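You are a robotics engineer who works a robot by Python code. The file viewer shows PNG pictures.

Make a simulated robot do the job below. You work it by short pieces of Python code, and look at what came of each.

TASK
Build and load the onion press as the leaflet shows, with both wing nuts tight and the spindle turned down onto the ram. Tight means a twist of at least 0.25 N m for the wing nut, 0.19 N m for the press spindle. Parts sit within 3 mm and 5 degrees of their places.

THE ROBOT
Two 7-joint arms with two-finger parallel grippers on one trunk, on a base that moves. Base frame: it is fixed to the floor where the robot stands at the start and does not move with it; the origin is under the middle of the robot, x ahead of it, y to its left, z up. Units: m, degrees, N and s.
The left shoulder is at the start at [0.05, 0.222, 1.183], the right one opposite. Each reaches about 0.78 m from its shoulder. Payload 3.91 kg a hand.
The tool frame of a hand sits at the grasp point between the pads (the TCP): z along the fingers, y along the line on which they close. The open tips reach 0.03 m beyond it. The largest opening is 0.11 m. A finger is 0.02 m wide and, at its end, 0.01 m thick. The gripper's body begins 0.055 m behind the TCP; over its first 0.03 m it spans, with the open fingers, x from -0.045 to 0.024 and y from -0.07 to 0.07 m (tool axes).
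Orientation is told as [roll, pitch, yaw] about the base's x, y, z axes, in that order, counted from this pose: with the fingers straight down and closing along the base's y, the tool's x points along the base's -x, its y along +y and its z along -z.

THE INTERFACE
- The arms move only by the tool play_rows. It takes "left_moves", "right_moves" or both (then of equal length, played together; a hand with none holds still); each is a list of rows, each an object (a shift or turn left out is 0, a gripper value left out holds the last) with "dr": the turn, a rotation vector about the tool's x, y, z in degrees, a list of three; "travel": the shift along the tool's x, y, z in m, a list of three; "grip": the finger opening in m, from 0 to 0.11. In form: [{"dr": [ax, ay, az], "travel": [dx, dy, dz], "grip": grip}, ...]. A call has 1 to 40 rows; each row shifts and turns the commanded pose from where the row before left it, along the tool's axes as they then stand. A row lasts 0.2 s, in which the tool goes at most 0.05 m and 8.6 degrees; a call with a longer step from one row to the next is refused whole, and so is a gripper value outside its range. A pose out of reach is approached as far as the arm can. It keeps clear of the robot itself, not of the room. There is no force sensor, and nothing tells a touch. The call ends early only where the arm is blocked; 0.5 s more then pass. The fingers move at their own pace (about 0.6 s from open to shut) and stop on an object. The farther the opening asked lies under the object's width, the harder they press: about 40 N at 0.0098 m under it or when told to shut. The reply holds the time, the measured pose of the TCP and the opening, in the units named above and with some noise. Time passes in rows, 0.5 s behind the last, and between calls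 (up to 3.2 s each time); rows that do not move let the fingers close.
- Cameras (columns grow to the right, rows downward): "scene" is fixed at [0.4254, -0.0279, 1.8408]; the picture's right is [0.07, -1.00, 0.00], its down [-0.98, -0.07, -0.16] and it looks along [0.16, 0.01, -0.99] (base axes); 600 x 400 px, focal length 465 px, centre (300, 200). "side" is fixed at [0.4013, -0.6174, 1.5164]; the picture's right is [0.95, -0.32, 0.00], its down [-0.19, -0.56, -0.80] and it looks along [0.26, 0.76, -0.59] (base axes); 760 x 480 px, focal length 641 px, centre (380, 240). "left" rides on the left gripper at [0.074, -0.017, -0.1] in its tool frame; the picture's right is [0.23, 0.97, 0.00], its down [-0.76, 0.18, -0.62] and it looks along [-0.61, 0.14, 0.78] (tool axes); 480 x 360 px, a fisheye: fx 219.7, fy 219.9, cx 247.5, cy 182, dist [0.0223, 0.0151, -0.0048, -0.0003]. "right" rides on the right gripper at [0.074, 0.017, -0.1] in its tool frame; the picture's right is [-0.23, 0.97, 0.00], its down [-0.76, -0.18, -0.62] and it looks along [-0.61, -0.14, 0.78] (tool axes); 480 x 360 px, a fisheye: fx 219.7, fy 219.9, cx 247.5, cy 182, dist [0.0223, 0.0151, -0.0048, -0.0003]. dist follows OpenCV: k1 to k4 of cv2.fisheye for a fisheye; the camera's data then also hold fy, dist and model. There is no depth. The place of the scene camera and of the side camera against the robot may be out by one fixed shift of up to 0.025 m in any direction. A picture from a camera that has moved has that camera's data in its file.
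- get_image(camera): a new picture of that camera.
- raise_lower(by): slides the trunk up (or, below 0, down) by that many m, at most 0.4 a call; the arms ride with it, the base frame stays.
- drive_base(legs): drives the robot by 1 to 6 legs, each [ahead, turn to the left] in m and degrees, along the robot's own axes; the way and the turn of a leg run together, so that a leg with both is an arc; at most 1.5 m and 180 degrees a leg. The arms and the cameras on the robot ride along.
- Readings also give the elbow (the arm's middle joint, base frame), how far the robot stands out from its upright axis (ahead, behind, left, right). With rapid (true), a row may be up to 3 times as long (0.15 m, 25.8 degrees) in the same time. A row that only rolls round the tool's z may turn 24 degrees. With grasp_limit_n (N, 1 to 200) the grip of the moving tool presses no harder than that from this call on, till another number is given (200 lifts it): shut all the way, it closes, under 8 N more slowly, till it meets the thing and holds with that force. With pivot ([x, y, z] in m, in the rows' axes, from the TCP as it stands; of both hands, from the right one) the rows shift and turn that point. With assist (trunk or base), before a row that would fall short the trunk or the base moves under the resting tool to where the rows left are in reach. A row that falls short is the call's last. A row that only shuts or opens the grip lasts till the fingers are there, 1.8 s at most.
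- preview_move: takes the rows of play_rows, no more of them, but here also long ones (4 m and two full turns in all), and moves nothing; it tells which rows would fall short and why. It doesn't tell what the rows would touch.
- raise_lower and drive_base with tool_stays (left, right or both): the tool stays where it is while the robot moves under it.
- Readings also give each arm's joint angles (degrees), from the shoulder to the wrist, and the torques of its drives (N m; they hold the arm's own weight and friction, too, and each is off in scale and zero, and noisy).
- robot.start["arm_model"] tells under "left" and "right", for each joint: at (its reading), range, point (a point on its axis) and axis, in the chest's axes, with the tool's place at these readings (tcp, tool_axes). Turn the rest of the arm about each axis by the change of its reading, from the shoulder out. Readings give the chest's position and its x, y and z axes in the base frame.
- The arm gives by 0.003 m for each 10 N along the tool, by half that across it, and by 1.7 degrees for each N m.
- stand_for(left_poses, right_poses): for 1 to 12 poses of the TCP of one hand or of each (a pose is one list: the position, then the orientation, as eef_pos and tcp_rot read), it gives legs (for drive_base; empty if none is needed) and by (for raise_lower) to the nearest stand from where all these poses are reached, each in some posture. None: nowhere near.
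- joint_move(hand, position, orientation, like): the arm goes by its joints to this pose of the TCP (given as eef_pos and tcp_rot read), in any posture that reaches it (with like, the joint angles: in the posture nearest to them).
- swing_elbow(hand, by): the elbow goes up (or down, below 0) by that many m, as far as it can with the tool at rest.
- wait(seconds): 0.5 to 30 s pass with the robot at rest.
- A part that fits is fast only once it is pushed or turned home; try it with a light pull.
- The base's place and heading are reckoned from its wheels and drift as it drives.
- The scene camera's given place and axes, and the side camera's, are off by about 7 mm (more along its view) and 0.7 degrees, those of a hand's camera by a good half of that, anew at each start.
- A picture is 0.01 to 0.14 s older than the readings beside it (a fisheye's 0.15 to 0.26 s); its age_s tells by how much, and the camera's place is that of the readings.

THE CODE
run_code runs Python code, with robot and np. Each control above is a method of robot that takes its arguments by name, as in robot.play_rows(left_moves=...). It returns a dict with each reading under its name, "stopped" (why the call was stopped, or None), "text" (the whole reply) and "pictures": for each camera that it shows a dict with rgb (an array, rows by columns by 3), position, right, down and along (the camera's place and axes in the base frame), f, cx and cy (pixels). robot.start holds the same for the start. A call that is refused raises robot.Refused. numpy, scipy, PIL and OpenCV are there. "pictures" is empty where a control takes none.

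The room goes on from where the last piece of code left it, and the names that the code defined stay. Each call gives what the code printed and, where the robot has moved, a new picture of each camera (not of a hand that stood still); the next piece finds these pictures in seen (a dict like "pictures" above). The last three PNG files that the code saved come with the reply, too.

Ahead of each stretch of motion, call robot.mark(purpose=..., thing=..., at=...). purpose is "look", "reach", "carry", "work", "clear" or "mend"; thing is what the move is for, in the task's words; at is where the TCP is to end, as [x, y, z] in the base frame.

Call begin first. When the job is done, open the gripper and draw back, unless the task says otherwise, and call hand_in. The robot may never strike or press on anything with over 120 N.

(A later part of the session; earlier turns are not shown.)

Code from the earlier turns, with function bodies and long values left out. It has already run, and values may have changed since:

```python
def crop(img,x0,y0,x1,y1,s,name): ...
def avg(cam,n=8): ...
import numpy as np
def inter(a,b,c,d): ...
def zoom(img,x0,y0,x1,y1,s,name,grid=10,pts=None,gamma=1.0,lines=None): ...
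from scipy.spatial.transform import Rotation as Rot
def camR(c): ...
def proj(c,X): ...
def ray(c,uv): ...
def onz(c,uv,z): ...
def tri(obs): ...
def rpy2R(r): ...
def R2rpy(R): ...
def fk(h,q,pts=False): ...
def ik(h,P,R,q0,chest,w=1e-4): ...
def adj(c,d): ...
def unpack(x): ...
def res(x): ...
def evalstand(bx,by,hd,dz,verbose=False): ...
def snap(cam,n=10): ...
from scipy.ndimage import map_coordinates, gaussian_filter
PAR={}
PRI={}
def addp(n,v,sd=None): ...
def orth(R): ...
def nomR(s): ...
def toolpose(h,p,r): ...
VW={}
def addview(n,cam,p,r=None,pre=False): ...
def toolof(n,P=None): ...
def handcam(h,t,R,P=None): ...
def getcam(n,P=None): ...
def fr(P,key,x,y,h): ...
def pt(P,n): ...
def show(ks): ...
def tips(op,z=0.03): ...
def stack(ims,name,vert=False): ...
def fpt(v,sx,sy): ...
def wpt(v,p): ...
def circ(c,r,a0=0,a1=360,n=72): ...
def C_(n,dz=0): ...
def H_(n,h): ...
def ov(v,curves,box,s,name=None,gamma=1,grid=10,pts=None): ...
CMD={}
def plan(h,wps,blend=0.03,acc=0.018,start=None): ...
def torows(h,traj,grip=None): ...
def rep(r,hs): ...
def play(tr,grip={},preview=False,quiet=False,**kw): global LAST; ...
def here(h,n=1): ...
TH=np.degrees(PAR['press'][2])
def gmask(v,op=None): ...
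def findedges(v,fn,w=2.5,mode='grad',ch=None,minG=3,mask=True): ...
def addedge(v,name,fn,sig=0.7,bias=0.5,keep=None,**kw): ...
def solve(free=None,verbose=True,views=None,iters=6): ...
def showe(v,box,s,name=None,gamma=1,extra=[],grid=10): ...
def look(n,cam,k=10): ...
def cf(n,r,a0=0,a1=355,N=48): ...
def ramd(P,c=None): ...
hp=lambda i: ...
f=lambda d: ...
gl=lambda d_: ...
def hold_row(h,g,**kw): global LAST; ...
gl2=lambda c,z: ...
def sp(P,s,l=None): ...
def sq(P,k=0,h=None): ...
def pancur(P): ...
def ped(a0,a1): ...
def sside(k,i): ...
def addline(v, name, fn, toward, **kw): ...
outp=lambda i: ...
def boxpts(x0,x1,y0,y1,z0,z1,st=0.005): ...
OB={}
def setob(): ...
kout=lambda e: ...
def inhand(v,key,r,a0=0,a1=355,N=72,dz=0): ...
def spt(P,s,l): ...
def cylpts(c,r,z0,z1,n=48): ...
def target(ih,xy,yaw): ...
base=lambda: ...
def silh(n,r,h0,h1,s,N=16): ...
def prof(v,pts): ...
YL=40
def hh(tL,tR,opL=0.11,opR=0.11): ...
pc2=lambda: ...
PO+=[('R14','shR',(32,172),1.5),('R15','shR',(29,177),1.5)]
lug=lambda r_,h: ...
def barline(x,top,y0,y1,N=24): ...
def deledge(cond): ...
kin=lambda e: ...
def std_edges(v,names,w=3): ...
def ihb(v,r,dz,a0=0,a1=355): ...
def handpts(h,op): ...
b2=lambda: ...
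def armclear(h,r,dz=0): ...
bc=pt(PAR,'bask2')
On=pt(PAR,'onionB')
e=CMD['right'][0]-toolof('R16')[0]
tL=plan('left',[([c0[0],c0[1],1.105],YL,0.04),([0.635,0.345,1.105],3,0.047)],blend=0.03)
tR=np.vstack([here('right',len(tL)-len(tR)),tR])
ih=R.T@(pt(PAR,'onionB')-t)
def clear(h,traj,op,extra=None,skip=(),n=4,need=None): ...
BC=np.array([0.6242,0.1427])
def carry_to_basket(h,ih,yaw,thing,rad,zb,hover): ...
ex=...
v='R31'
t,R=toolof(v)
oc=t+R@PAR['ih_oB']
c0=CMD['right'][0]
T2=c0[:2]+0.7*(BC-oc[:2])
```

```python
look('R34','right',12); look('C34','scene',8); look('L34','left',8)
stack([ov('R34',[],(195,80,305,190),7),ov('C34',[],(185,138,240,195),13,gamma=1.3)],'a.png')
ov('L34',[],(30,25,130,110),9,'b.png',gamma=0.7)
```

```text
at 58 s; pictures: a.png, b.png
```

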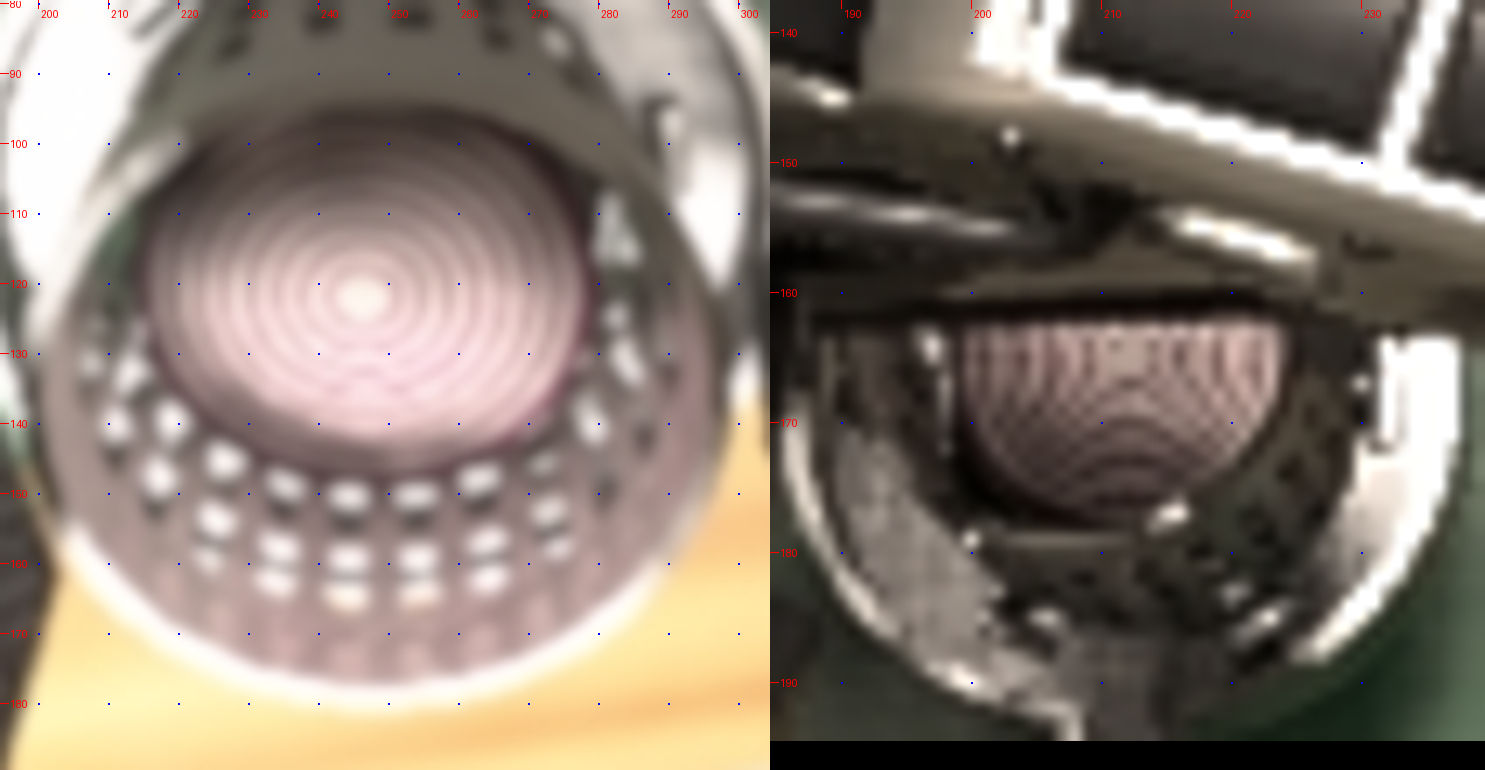

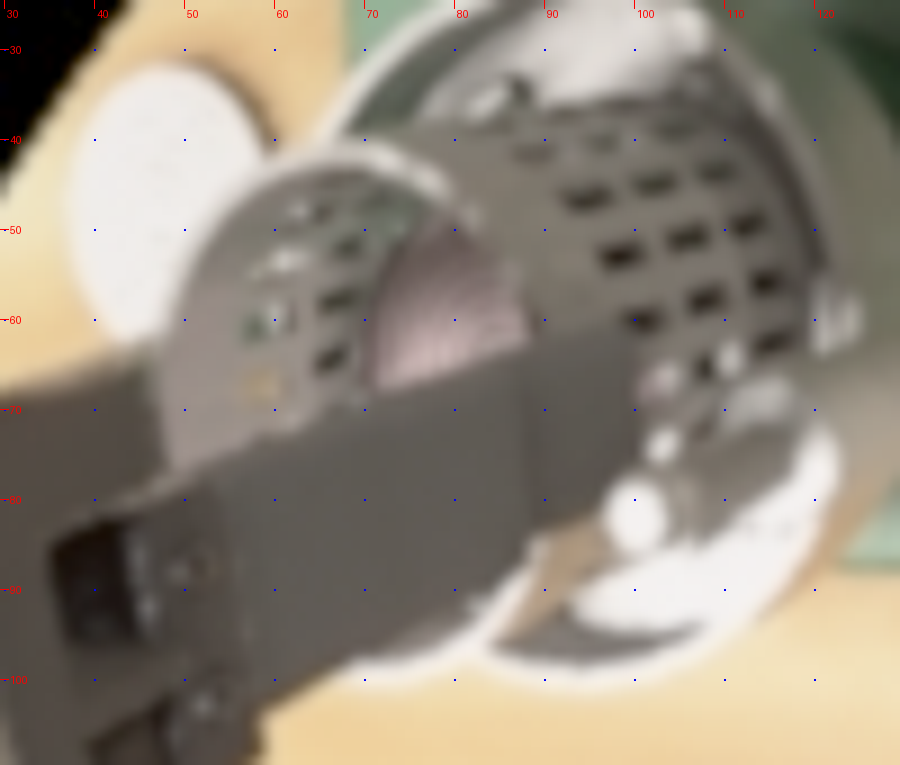

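```python
std_edges('R34',['plateB','onionA','shR','studR','postR','postL','bush'])
addedge('R34','b2',cf('bask2','rbaskin',N=72),mode='up',w=2.5,minG=6,bias=0.3,keep=lambda e:(e[:,1]>150)|(e[:,1]<102))
solve(); show(['bask2'])
X_,e_=tri([(getcam('R34'),(246,121.8)),(getcam('C34'),(212,164.5))]); print(X_,e_)
for z in(0.955,0.9575,0.96,0.965): print(z,onz(getcam('R34'),(246,121.8),z),onz(getcam('C34'),(212,164.5),z))
def tc(key,r,a0=0,a1=355,N=72):
    def f(P,c=None):
        p=P[key]; rr=P[r][0] if isinstance(r,str) else r
        return p[:3]+circ([0,0,0],rr,a0,a1,N)@Rot.from_rotvec([p[3],p[4],0]).as_matrix().T
    return f
addp('on1',[*onz(getcam('R34'),(246,121.8),0.9575),0,0],[0.005,0.005,0.01,0.2,0.2])
PO+=[('R34',lambda P:P['on1'][:3],(246,121.8),0.3),('C34',lambda P:P['on1'][:3],(212,164.5),0.4)]
for it in range(2):
    addedge('R34','on1',tc('on1','ronion'),mode='down',ch=[0,1,0],w=2.5,minG=3,bias=0.3,keep=lambda e:(e[:,1]>103))
    addedge('C34','on1',tc('on1','ronion'),mode='down',ch=[0,1,0],w=1.5,minG=5,bias=0.3,keep=lambda e:(e[:,1]>163)&(e[:,1]<176))
    solve(); show(['on1']); print(np.degrees(PAR['on1'][3:]))
stack([showe('R34',(195,80,305,190),7),showe('C34',(185,138,240,195),13)],'a.png')
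ov('L34',[tc('on1','ronion')(PAR)],(30,25,130,110),7,'b.png',gamma=0.7)
```

```text
rms 0.48 n 5890 it 3
bask2 [0.6242 0.1424 0.1331] +- [0.0003 0.0002 0.0007]
[0.6282 0.1406 0.962 ] [array([0.6, 0.7]), array([0.2, 0.3])]
0.955 [0.6305 0.1398 0.955 ] [0.6304 0.1425 0.955 ]
0.9575 [0.6294 0.1399 0.9575] [0.6298 0.142  0.9575]
0.96 [0.6284 0.14   0.96  ] [0.6293 0.1415 0.96  ]
0.965 [0.6263 0.1403 0.965 ] [0.6281 0.1405 0.965 ]
rms 0.48 n 5962 it 5
on1 [0.628  0.1407 0.9616 0.0499 0.1115] +- [0.0006 0.0002 0.0014 0.0182 0.0216]
[2.8572 6.3884]
rms 0.48 n 5975 it 5
on1 [0.6271 0.1409 0.964  0.0377 0.1151] +- [0.0005 0.0002 0.0011 0.0166 0.0213]
[2.1627 6.5974]
at 58 s; pictures: a.png, b.png
```

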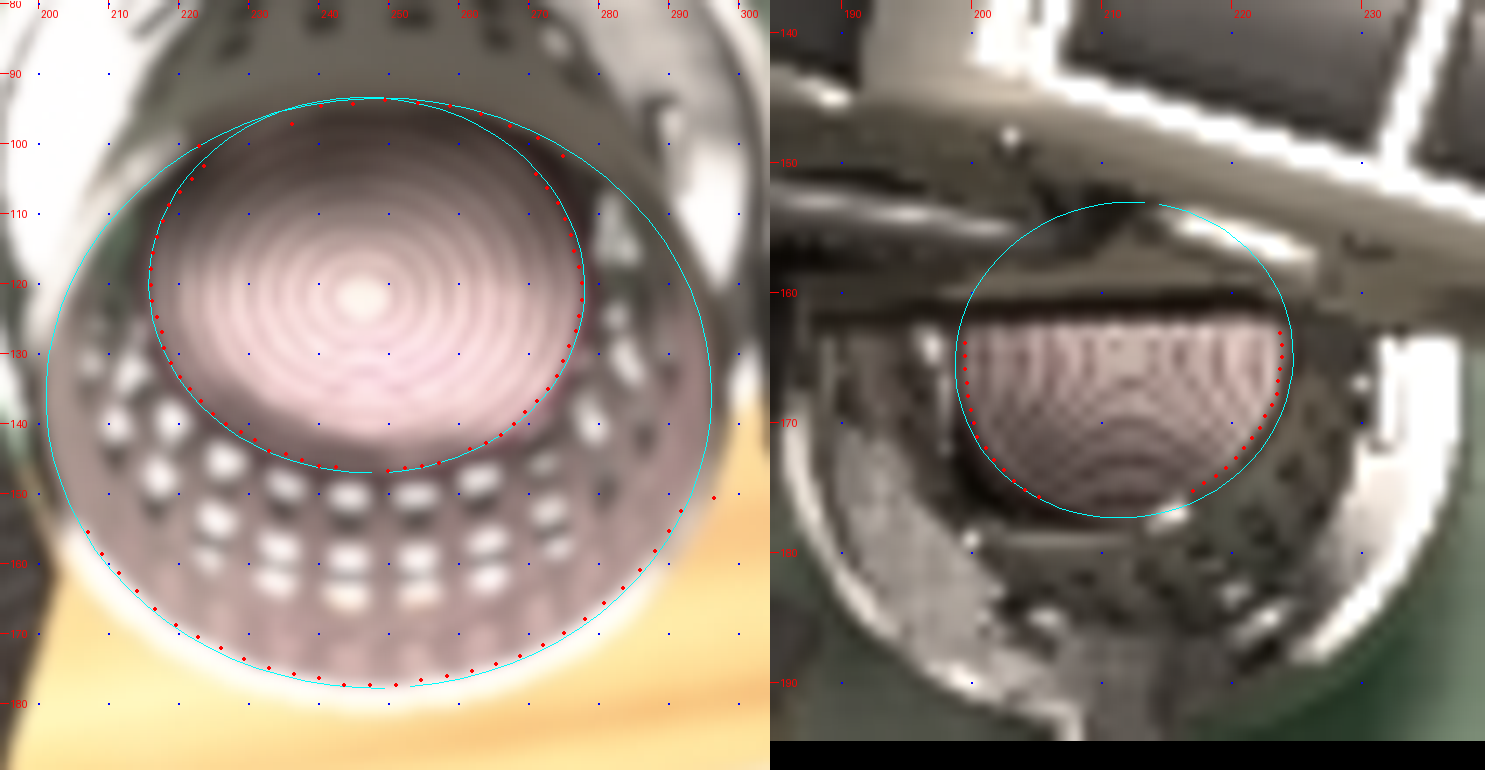

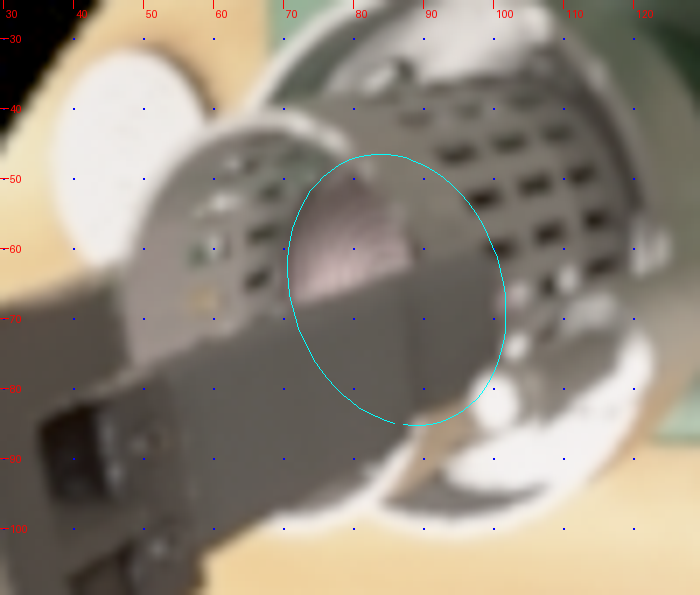

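```python
LAST=robot.wait(seconds=0.5); rep(LAST,['right'])
look('R35','right',12); look('C35','scene',8); look('L35','left',8)
stack([ov('R35',[],(195,80,305,190),7),ov('C35',[],(185,138,240,195),13,gamma=1.3)],'a.png')
ov('L35',[],(30,25,130,110),7,'b.png',gamma=0.7)
```

```text
right t 58.6 pos [0.624  0.1417 1.0328] err [ 0.267  -0.9236  0.6   ] rot [0.1, 0.1, 6.3] cmdyaw 6.5 open 0.0696 
   q [93.7, -3.7, -87.9, 68.5, -87.2, 93.0, -108.0] tau [14.62, 0.54, 5.68, 0.13, 0.14, -0.05, -0.02]
at 59 s; pictures: scene, side, a.png, b.png
```

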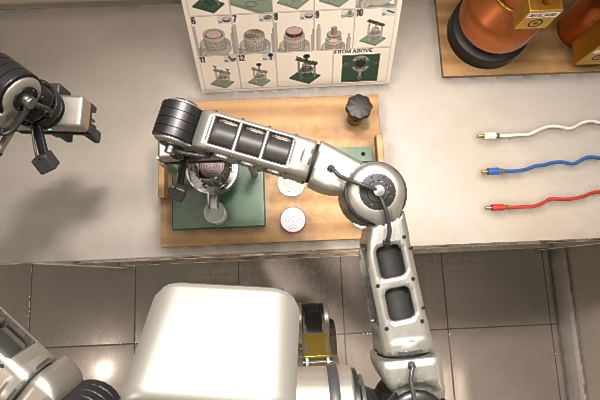

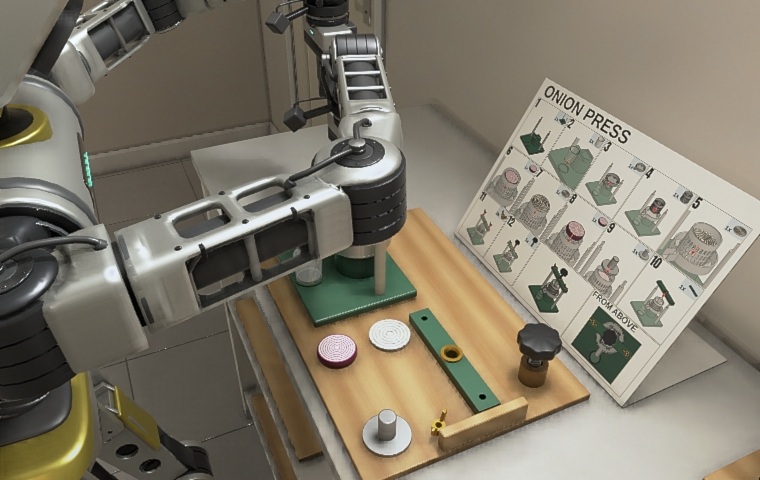

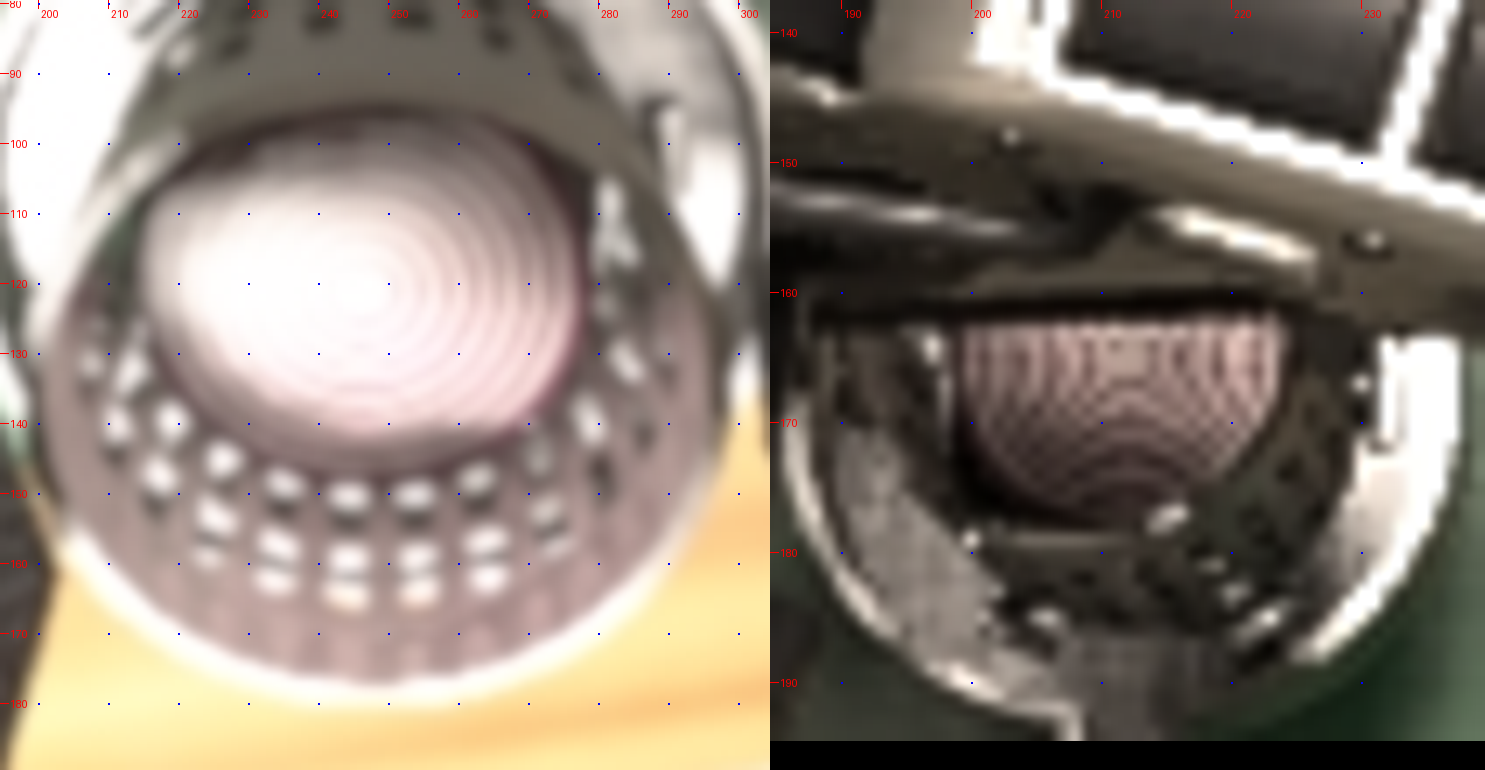

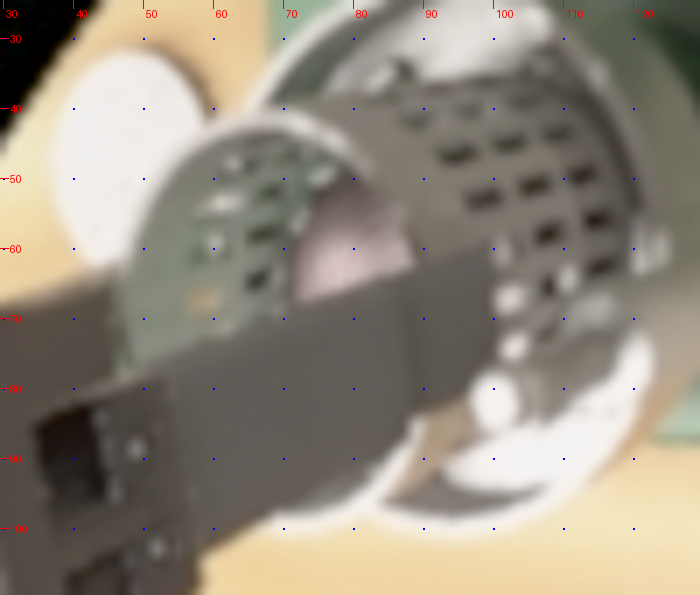

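```python
deledge(lambda v,n:n=='on1'); PO[:]=[o for o in PO if not(o[0] in('R34','C34'))]
std_edges('R35',['plateB','onionA','shR','studR','postR','postL','bush'])
for v in('L35','L29'):
    addedge(v,'pan2',cf('pan2','rpan',N=96),mode='down',ch=[0,0,1],w=2,minG=8,keep=lambda e:((e[:,1]>92)&(e[:,0]>86)&(e[:,0]<112))|((e[:,1]<36)&(e[:,0]<82)))
    addedge(v,'b2',cf('bask2','rbmid',N=72),mode='bright',w=2,minG=20,bias=0.1,keep=lambda e:((e[:,1]<50)&(e[:,0]>58)&(e[:,0]<78))|((e[:,1]>90)&(e[:,0]>66)))
    PO+=[(v,'studL',(100.2,82),0.4),(v,'nutL',(172.8,107.3),1.0)]
std_edges('L28',['plateB','holeL','shR','studR','postR'])
addp('pl1',[*BC,0.9452,0,0],[0.004,0.004,0.01,1e-4,1e-4]); PO+=[('L28',lambda P:P['pl1'][:3],(247.5,119.5),0.3),('C29',lambda P:P['pl1'][:3],(212.2,168.7),0.3)]
addedge('L28','pl1',tc('pl1','rplate'),mode='down',w=2.5,minG=3,bias=0.3,keep=lambda e:(e[:,1]>135)&(e[:,0]>238))
addp('on1',[0.6285,0.1405,0.96,0,0],[0.005,0.005,0.01,0.2,0.2])
for tilt in(0.2,1e-4):
    PRI['on1'][1][3:]=tilt
    for it in range(2):
        addedge('R35','on1',tc('on1','ronion'),mode='down',ch=[0,1,0],w=2,minG=3,bias=0.3,keep=lambda e:(e[:,1]>105))
        addedge('C35','on1',tc('on1','ronion'),mode='down',ch=[0,1,0],w=1.5,minG=5,bias=0.3,keep=lambda e:(e[:,1]>163)&(e[:,1]<176))
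        addedge('L35','on1',tc('on1','ronion',N=120),mode='down',ch=[1,-0.3,0],w=2.5,minG=3,bias=0.3,keep=lambda e:(e[:,1]>52)&(e[:,1]<66)&(e[:,0]<78))
        solve(verbose=False)
    show(['on1','pl1','bask2','ronion']); print(np.degrees(PAR['on1'][3:]),PAR['b_R35_on1'],PAR['b_C35_on1'],PAR['b_L35_on1'])
stack([showe('R35',(195,80,305,190),7),showe('C35',(185,138,240,195),13)],'a.png')
showe('L35',(30,25,130,110),7,'b.png',gamma=0.7)
```

```text
on1 [0.6277 0.1408 0.9613 0.0083 0.068 ] +- [0.0005 0.0002 0.0009 0.0221 0.029 ]
pl1 [0.6243 0.1433 0.9418 0.     0.    ] +- [0.0007 0.0009 0.0023 0.0001 0.0001]
bask2 [0.6241 0.1423 0.1331] +- [0.0002 0.0002 0.0006]
ronion [0.0251] +- [0.0001]
[0.4765 3.8948] [-0.1273] [-0.4936] [-0.3272]
on1 [0.627  0.1409 0.9611 0.     0.    ] +- [0.0004 0.0002 0.0008 0.0001 0.0001]
pl1 [0.6243 0.1433 0.9418 0.     0.    ] +- [0.0007 0.0009 0.0023 0.0001 0.0001]
bask2 [0.6241 0.1423 0.1331] +- [0.0002 0.0002 0.0006]
ronion [0.0251] +- [0.0001]
[0. 0.] [-0.1303] [-0.6156] [-0.3026]
at 59 s; pictures: a.png, b.png
```

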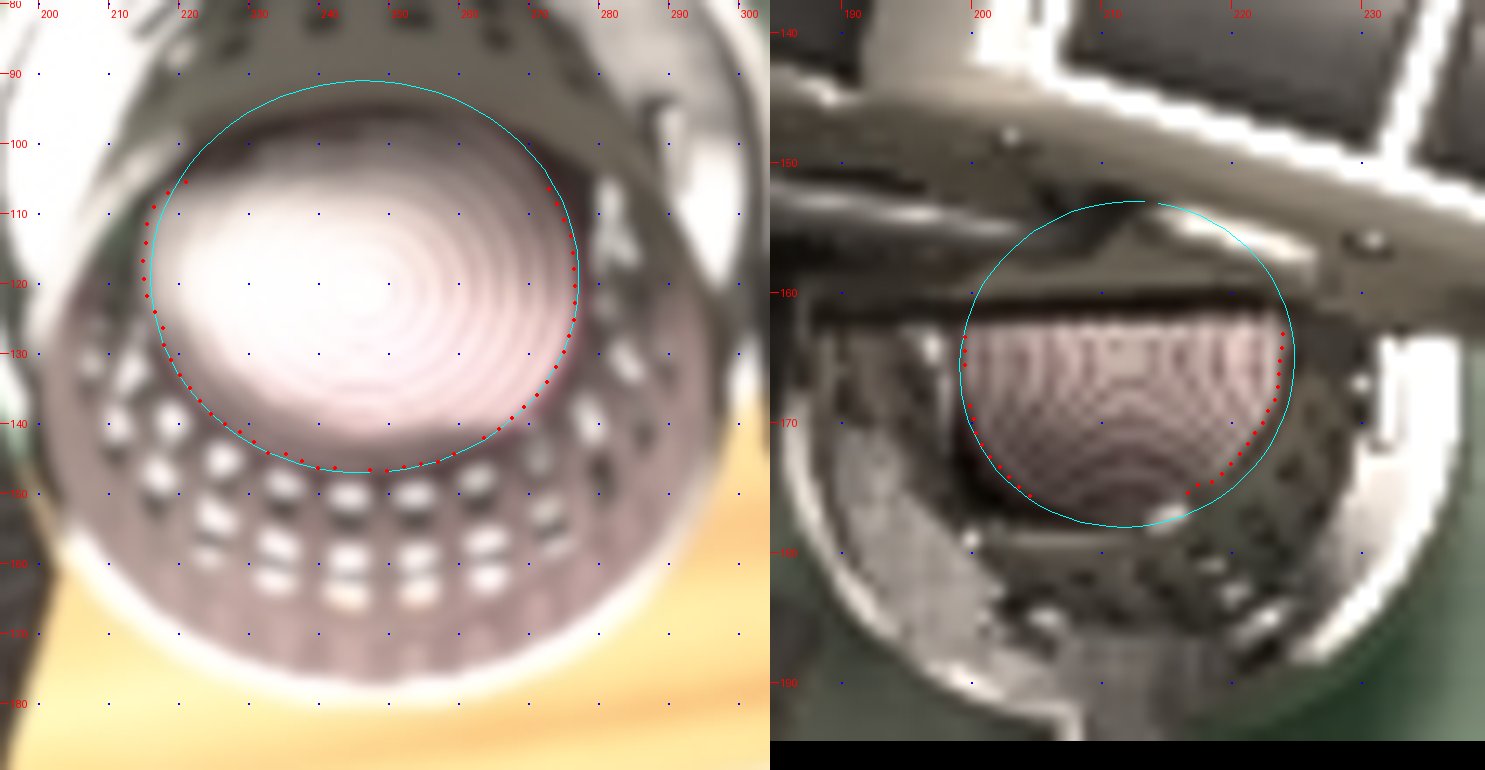

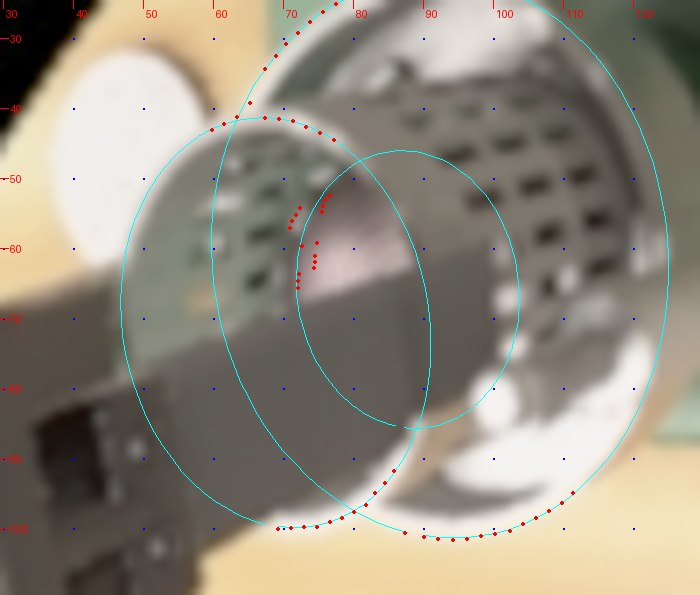

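```python
c0=CMD['right'][0]; oc=np.array([0.628,0.141])
robot.mark(purpose='mend',thing='onion slice',at=[0.624,0.1426,0.988])
t0=plan('right',[([c0[0],c0[1],1.039],TH,0.01)]); 
t1=plan('right',[([*oc,1.035],TH,0.006),([*oc,0.997],TH,0.016),([*oc,0.9878],TH,0.004)],blend=0.003,start=t0[-1])
tr=np.vstack([t0,t0[-1:],t1]); clear('right',tr,0.004,skip=('basket','pan','ped'),need=0.005)
r=play({'right':tr},{'right':{len(t0):0.004}}); look('R36','right',10); look('L36','left',6)
std_edges('R36',['plateB','onionA','postR','postL']); solve(); print(toolof('R36')[0])
stack([ov('R36',[],(180,70,320,215),6),ov('R36',[circ([0.6285,0.141,0.9585],0.0251),circ(pt(PAR,'bask2'),0.0315)],(180,70,320,215),6)],'a.png')
```

```text
clearance [('studR', (0.0157, 6)), ('postR', (0.0192, 8)), ('studL', (0.0205, 8)), ('postL', (0.0224, 8))]
right t 61.2 pos [0.6289 0.1418 0.9931] err [0.9 0.8 5.3] rot [0.1, -0.2, 6.5] cmdyaw 6.5 open 0.0043 
   q [89.9, -3.5, -90.6, 68.2, -89.9, 89.2, -108.7] tau [10.73, -0.5, 3.64, -0.11, 0.07, -0.34, -0.09]
rms 0.49 n 6589 it 2
[0.6277 0.1414 0.9932]
at 61 s; pictures: scene, right, side, a.png
```

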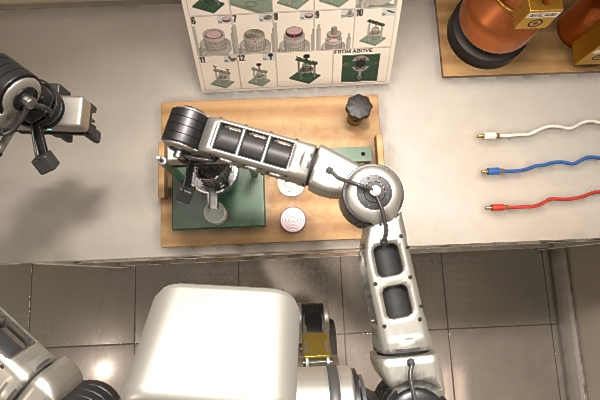

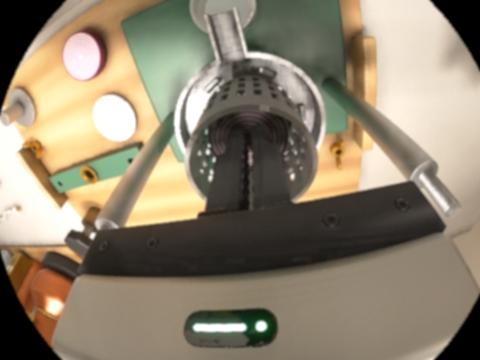

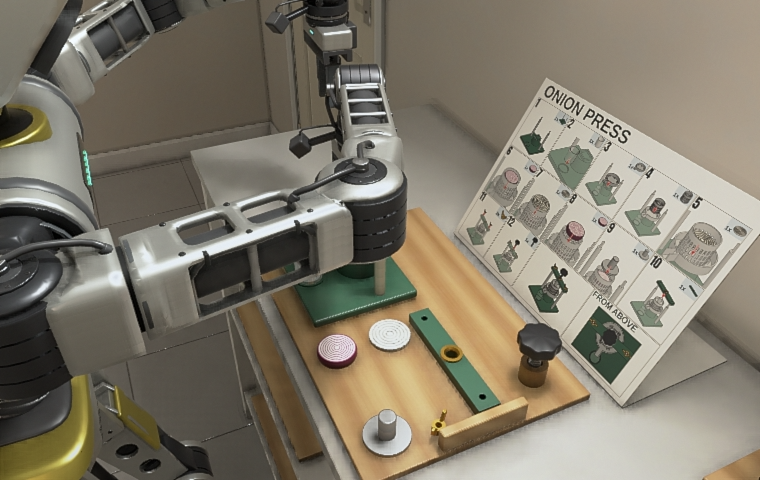

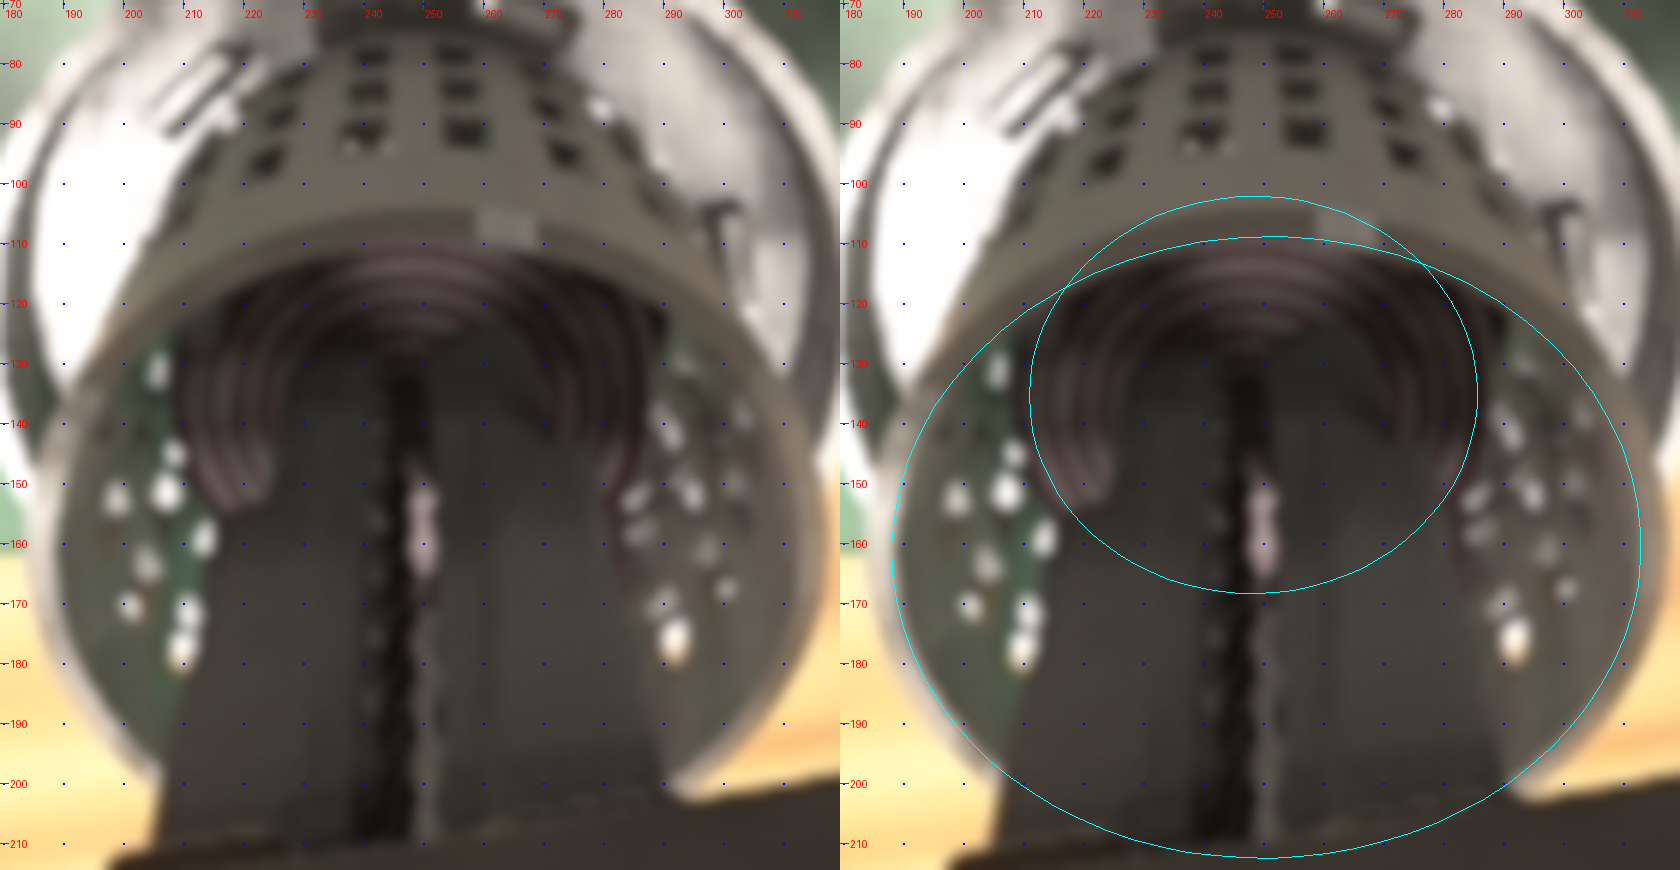

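```python
def sample(v,pts,ch=1):
    p=VW[v][1]; uv=proj(getcam(v),pts); im=p['fl'][...,ch] if 'fl' in p else p['rgb'][...,ch].astype(float)
    return map_coordinates(im,[uv[:,1],uv[:,0]],order=3,mode='nearest'),uv
RR=np.arange(0.002,0.0285,0.0002); AA=np.radians(np.arange(0,360,4))
def polar(v,p,rr=RR):
    q=np.stack([np.outer(rr,np.cos(AA)),np.outer(rr,np.sin(AA)),np.zeros((len(rr),len(AA)))],-1).reshape(-1,3)
    q=p[:3]+q@Rot.from_rotvec([p[3],p[4],0]).as_matrix().T; s,uv=sample(v,q); s=np.log(np.maximum(s,3)).reshape(len(rr),len(AA))
    return s-gaussian_filter(s,(6,0),mode='nearest'),uv.reshape(len(rr),len(AA),2)
def ringfit(v,ref,p0,keep,rmax,tilt=True,sc=0.003):
    m=RR<rmax; _,uv=polar(v,np.array(p0)); K=keep(uv)&m[:,None]
    def f(x):
        p=np.r_[x[:3],x[3:] if tilt else [0,0]]; s,_=polar(v,p); a=s[K]; b=np.broadcast_to(ref[:,None],s.shape)[K]
        a=np.tanh(a/ (2*a.std())); return -np.corrcoef(a,b)[0,1]
    from scipy.optimize import minimize
    best=None
    for dz in(-sc,0,sc):
        c=getcam(v); d=np.array(p0[:3])-c['position']; x0=np.r_[np.array(p0[:3])+d*dz/d[2],[0,0] if tilt else []]
        S=np.r_[[0.0004,0.0004,0.001],[0.03,0.03] if tilt else []]
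        o=minimize(lambda y:f(x0+y*S),np.zeros(len(S)),method='Nelder-Mead',options=dict(initial_simplex=np.vstack([np.zeros(len(S)),np.eye(len(S))]),xatol=0.02,fatol=1e-4))
        if best is None or o.fun<best[0]: best=(o.fun,x0+o.x*S)
    x=best[1]; print(v,'corr',round(-best[0],3),x[:3],np.degrees(x[3:])); return x
allk=lambda uv:np.ones(uv.shape[:2],bool)
refP=polar('L24',np.r_[pt(PAR,'plateA'),0,0])[0].mean(1); refO=polar('R29',np.r_[pt(PAR,'onionB'),0,0])[0].mean(1)
print('check',pt(PAR,'plateA'),pt(PAR,'onionB'))
ringfit('L23',refP,[*pt(PAR,'plateA'),0,0],allk,0.026); ringfit('L16',refP,[*pt(PAR,'plateA'),0,0],allk,0.026); ringfit('R16',refO,[*pt(PAR,'onionB'),0,0],allk,0.023)
p=onz(getcam('L28'),(247.5,119.5),0.9455); k28=lambda uv:uv[...,1]>110+((uv[...,0]-247)/30)**2*10
ringfit('L28',refP,[*p,0,0],k28,0.026); ringfit('L28',refP,[*p,0,0],k28,0.026,False)
k34=lambda uv:uv[...,1]>98+((uv[...,0]-249)/25)**2*6
for v in('R34','R35'):
    p=onz(getcam(v),(246,121.6),0.96); ringfit(v,refO,[*p,0,0],k34,0.023); ringfit(v,refO,[*p,0,0],k34,0.023,False)
```

```text
check [0.7426 0.1209 0.8763] [ 0.6298 -0.1172  0.8821]
L23 corr 0.897 [0.7425 0.1206 0.8775] [0.6838 0.0678]
L16 corr 0.925 [0.7426 0.1209 0.8769] [ 0.4173 -1.3777]
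R16 corr 0.885 [ 0.6298 -0.1174  0.8823] [-0.1339 -0.0007]
L28 corr 0.777 [0.6237 0.1422 0.9447] [ 0.7614 -2.8309]
L28 corr 0.77 [0.6234 0.1418 0.946 ] []
R34 corr 0.851 [0.6271 0.1404 0.9635] [2.4686 4.926 ]
R34 corr 0.776 [0.6283 0.1403 0.9607] []
R35 corr 0.633 [0.6279 0.1406 0.9605] [-0.8261  0.2528]
R35 corr 0.631 [0.6279 0.1406 0.9604] []
at 61 s; pictures: none, as the robot has not moved
```

```python
c0=CMD['right'][0]
t1=plan('right',[([c0[0]-0.0005,c0[1]+0.0002,0.990],TH,0.002),([c0[0]-0.0044,c0[1]+0.0022,0.990],TH,0.0015)],blend=0.0005)
r=play({'right':t1}); look('R37','right',10); std_edges('R37',['plateB','onionA','postR','postL']); solve(); print(toolof('R37')[0]-toolof('R36')[0])
stack([ov('R36',[],(180,70,320,215),6,gamma=0.6),ov('R37',[circ([0.624,0.1426,0.9604],0.0251),circ(pt(PAR,'bask2'),0.0315)],(180,70,320,215),6,gamma=0.6)],'a.png')
```

```text
right t 62.7 pos [0.6247 0.1437 0.9928] err [1.1 0.5 2.8] rot [-0.1, -0.1, 6.3] cmdyaw 6.5 open 0.0043 
   q [90.0, -3.7, -90.7, 68.9, -89.9, 89.3, -107.8] tau [12.28, -1.02, 4.7, 0.55, 0.44, -0.22, 0.03]
rms 0.49 n 6745 it 2
[-0.003   0.0016 -0.0002]
at 63 s; pictures: scene, right, side, a.png
```

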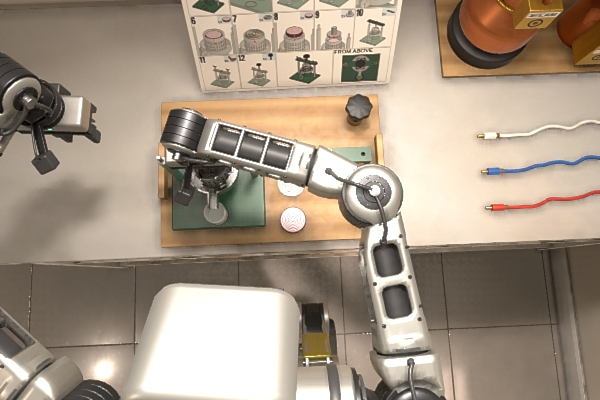

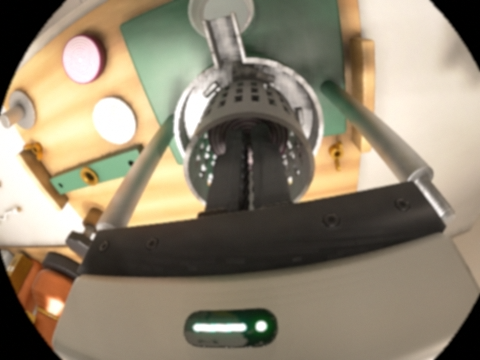

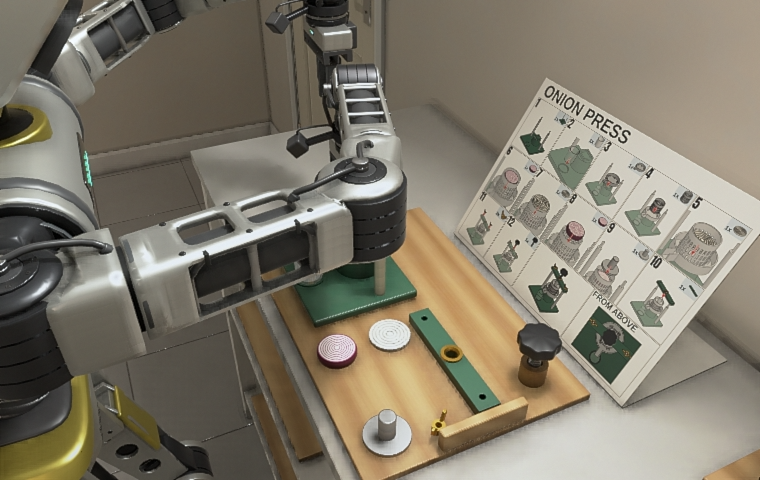

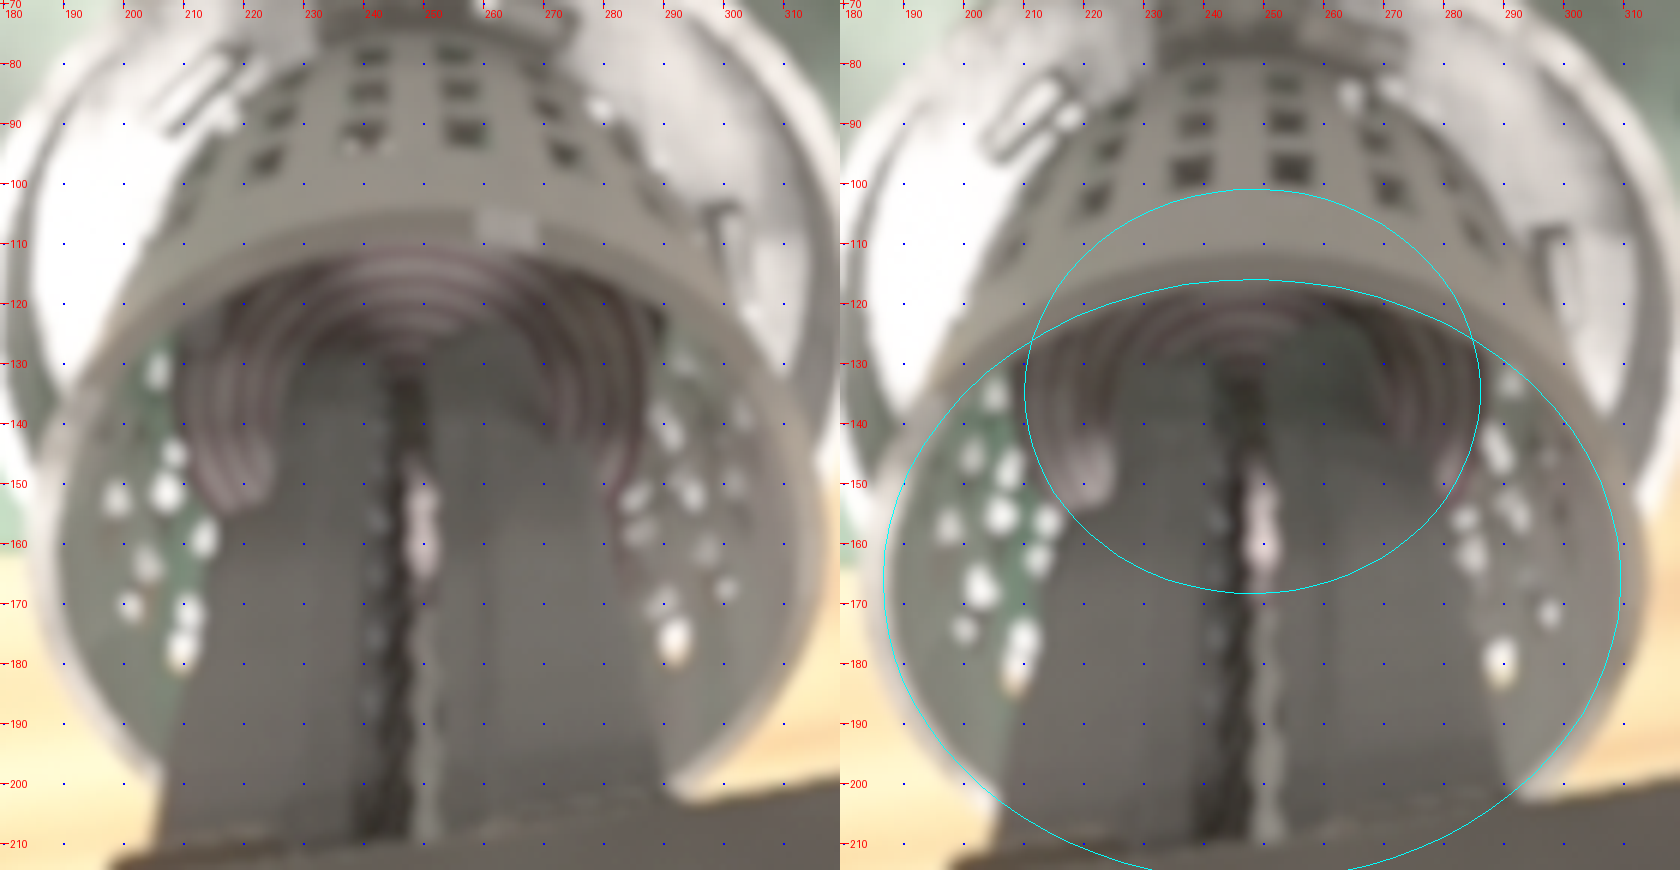

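```python
c0=CMD['right'][0]; Pb=pt(PAR,'plateB')
t1=plan('right',[([c0[0]+0.0007,c0[1],0.997],TH,0.006),([c0[0]+0.0007,c0[1],1.108],TH,0.04),([Pb[0],Pb[1]-0.006,1.108],TH,0.047),([Pb[0]+0.0008,Pb[1]-0.0008,0.925],TH,0.04),([Pb[0]+0.0008,Pb[1]-0.0008,0.9035],TH,0.012)],blend=[0.002,0.04,0.04,0.005])
k=int(np.argmax(t1[:,2]>1.07)); clear('right',t1[k:],0.074,skip=('basket','pan','ped'),need=0.005); print(k,len(t1))
robot.mark(purpose='reach',thing='second grooved plate',at=[float(Pb[0]),float(Pb[1]),0.9035])
r=play({'right':t1},{'right':{k+1:0.074}}); look('R38','right',8); look('C38','scene',8); look('S38','side',6)
std_edges('R38',['plateB','onionA','ramd']); solve(); t,R=toolof('R38'); ih=R.T@(pt(PAR,'plateB')-t); print('tool',t,'plate in tool',ih)
if abs(ih[0])<0.0015 and 0.0245<ih[2]<0.0278:
    r=hold_row('right',0.0525); look('R39','right')
    addp('ih_pB',ih*[1,0,1],[0.002,0.0004,0.0004]); addedge('R39','p',inhand('R39','ih_pB','rplate'),mode='down',ch=[0,0,1],w=3,minG=8); solve(); show(['ih_pB'])
    stack([showe('R38',(170,85,330,205),5),showe('R39',(170,85,330,205),5)],'a.png')
ov('C38',[circ([0.624,0.1428,0.9604],0.0251),circ(pt(PAR,'bask2'),0.0326),circ(pt(PAR,'pan2'),0.0511)],(180,135,245,200),12,'b.png',gamma=1.5)
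```

```text
clearance [('plateB', (0.0062, 11)), ('postR', (0.0135, 9)), ('postL', (0.0149, 0)), ('studR', (0.0175, 9))]
3 15
right t 66.0 pos [ 0.6225 -0.0139  0.9028] err [-0.6206  0.296  -0.7   ] rot [0.1, 0.0, 6.5] cmdyaw 6.5 open 0.0743 
   q [79.7, 25.7, -94.5, 95.8, -100.3, 82.0, -109.4] tau [13.2, -0.33, 5.75, 0.79, 0.1, -0.2, 0.01]
rms 0.5 n 6850 it 3
tool [ 0.6219 -0.0131  0.9037] plate in tool [-0.0004 -0.0004  0.0275]
right t 66.6 pos [ 0.6226 -0.014   0.9026] err [-0.5206  0.196  -0.9   ] rot [0.1, -0.1, 6.6] cmdyaw 6.5 open 0.0576 
   q [79.7, 25.7, -94.5, 95.8, -100.3, 82.0, -109.4] tau [13.41, -0.1, 5.97, 0.97, 0.16, -0.04, 0.0]
rms 0.5 n 6902 it 1
ih_pB [-0.0007  0.      0.0275] +- [0.0003 0.0002 0.0004]
at 67 s; pictures: scene, right, side, a.png, b.png
```

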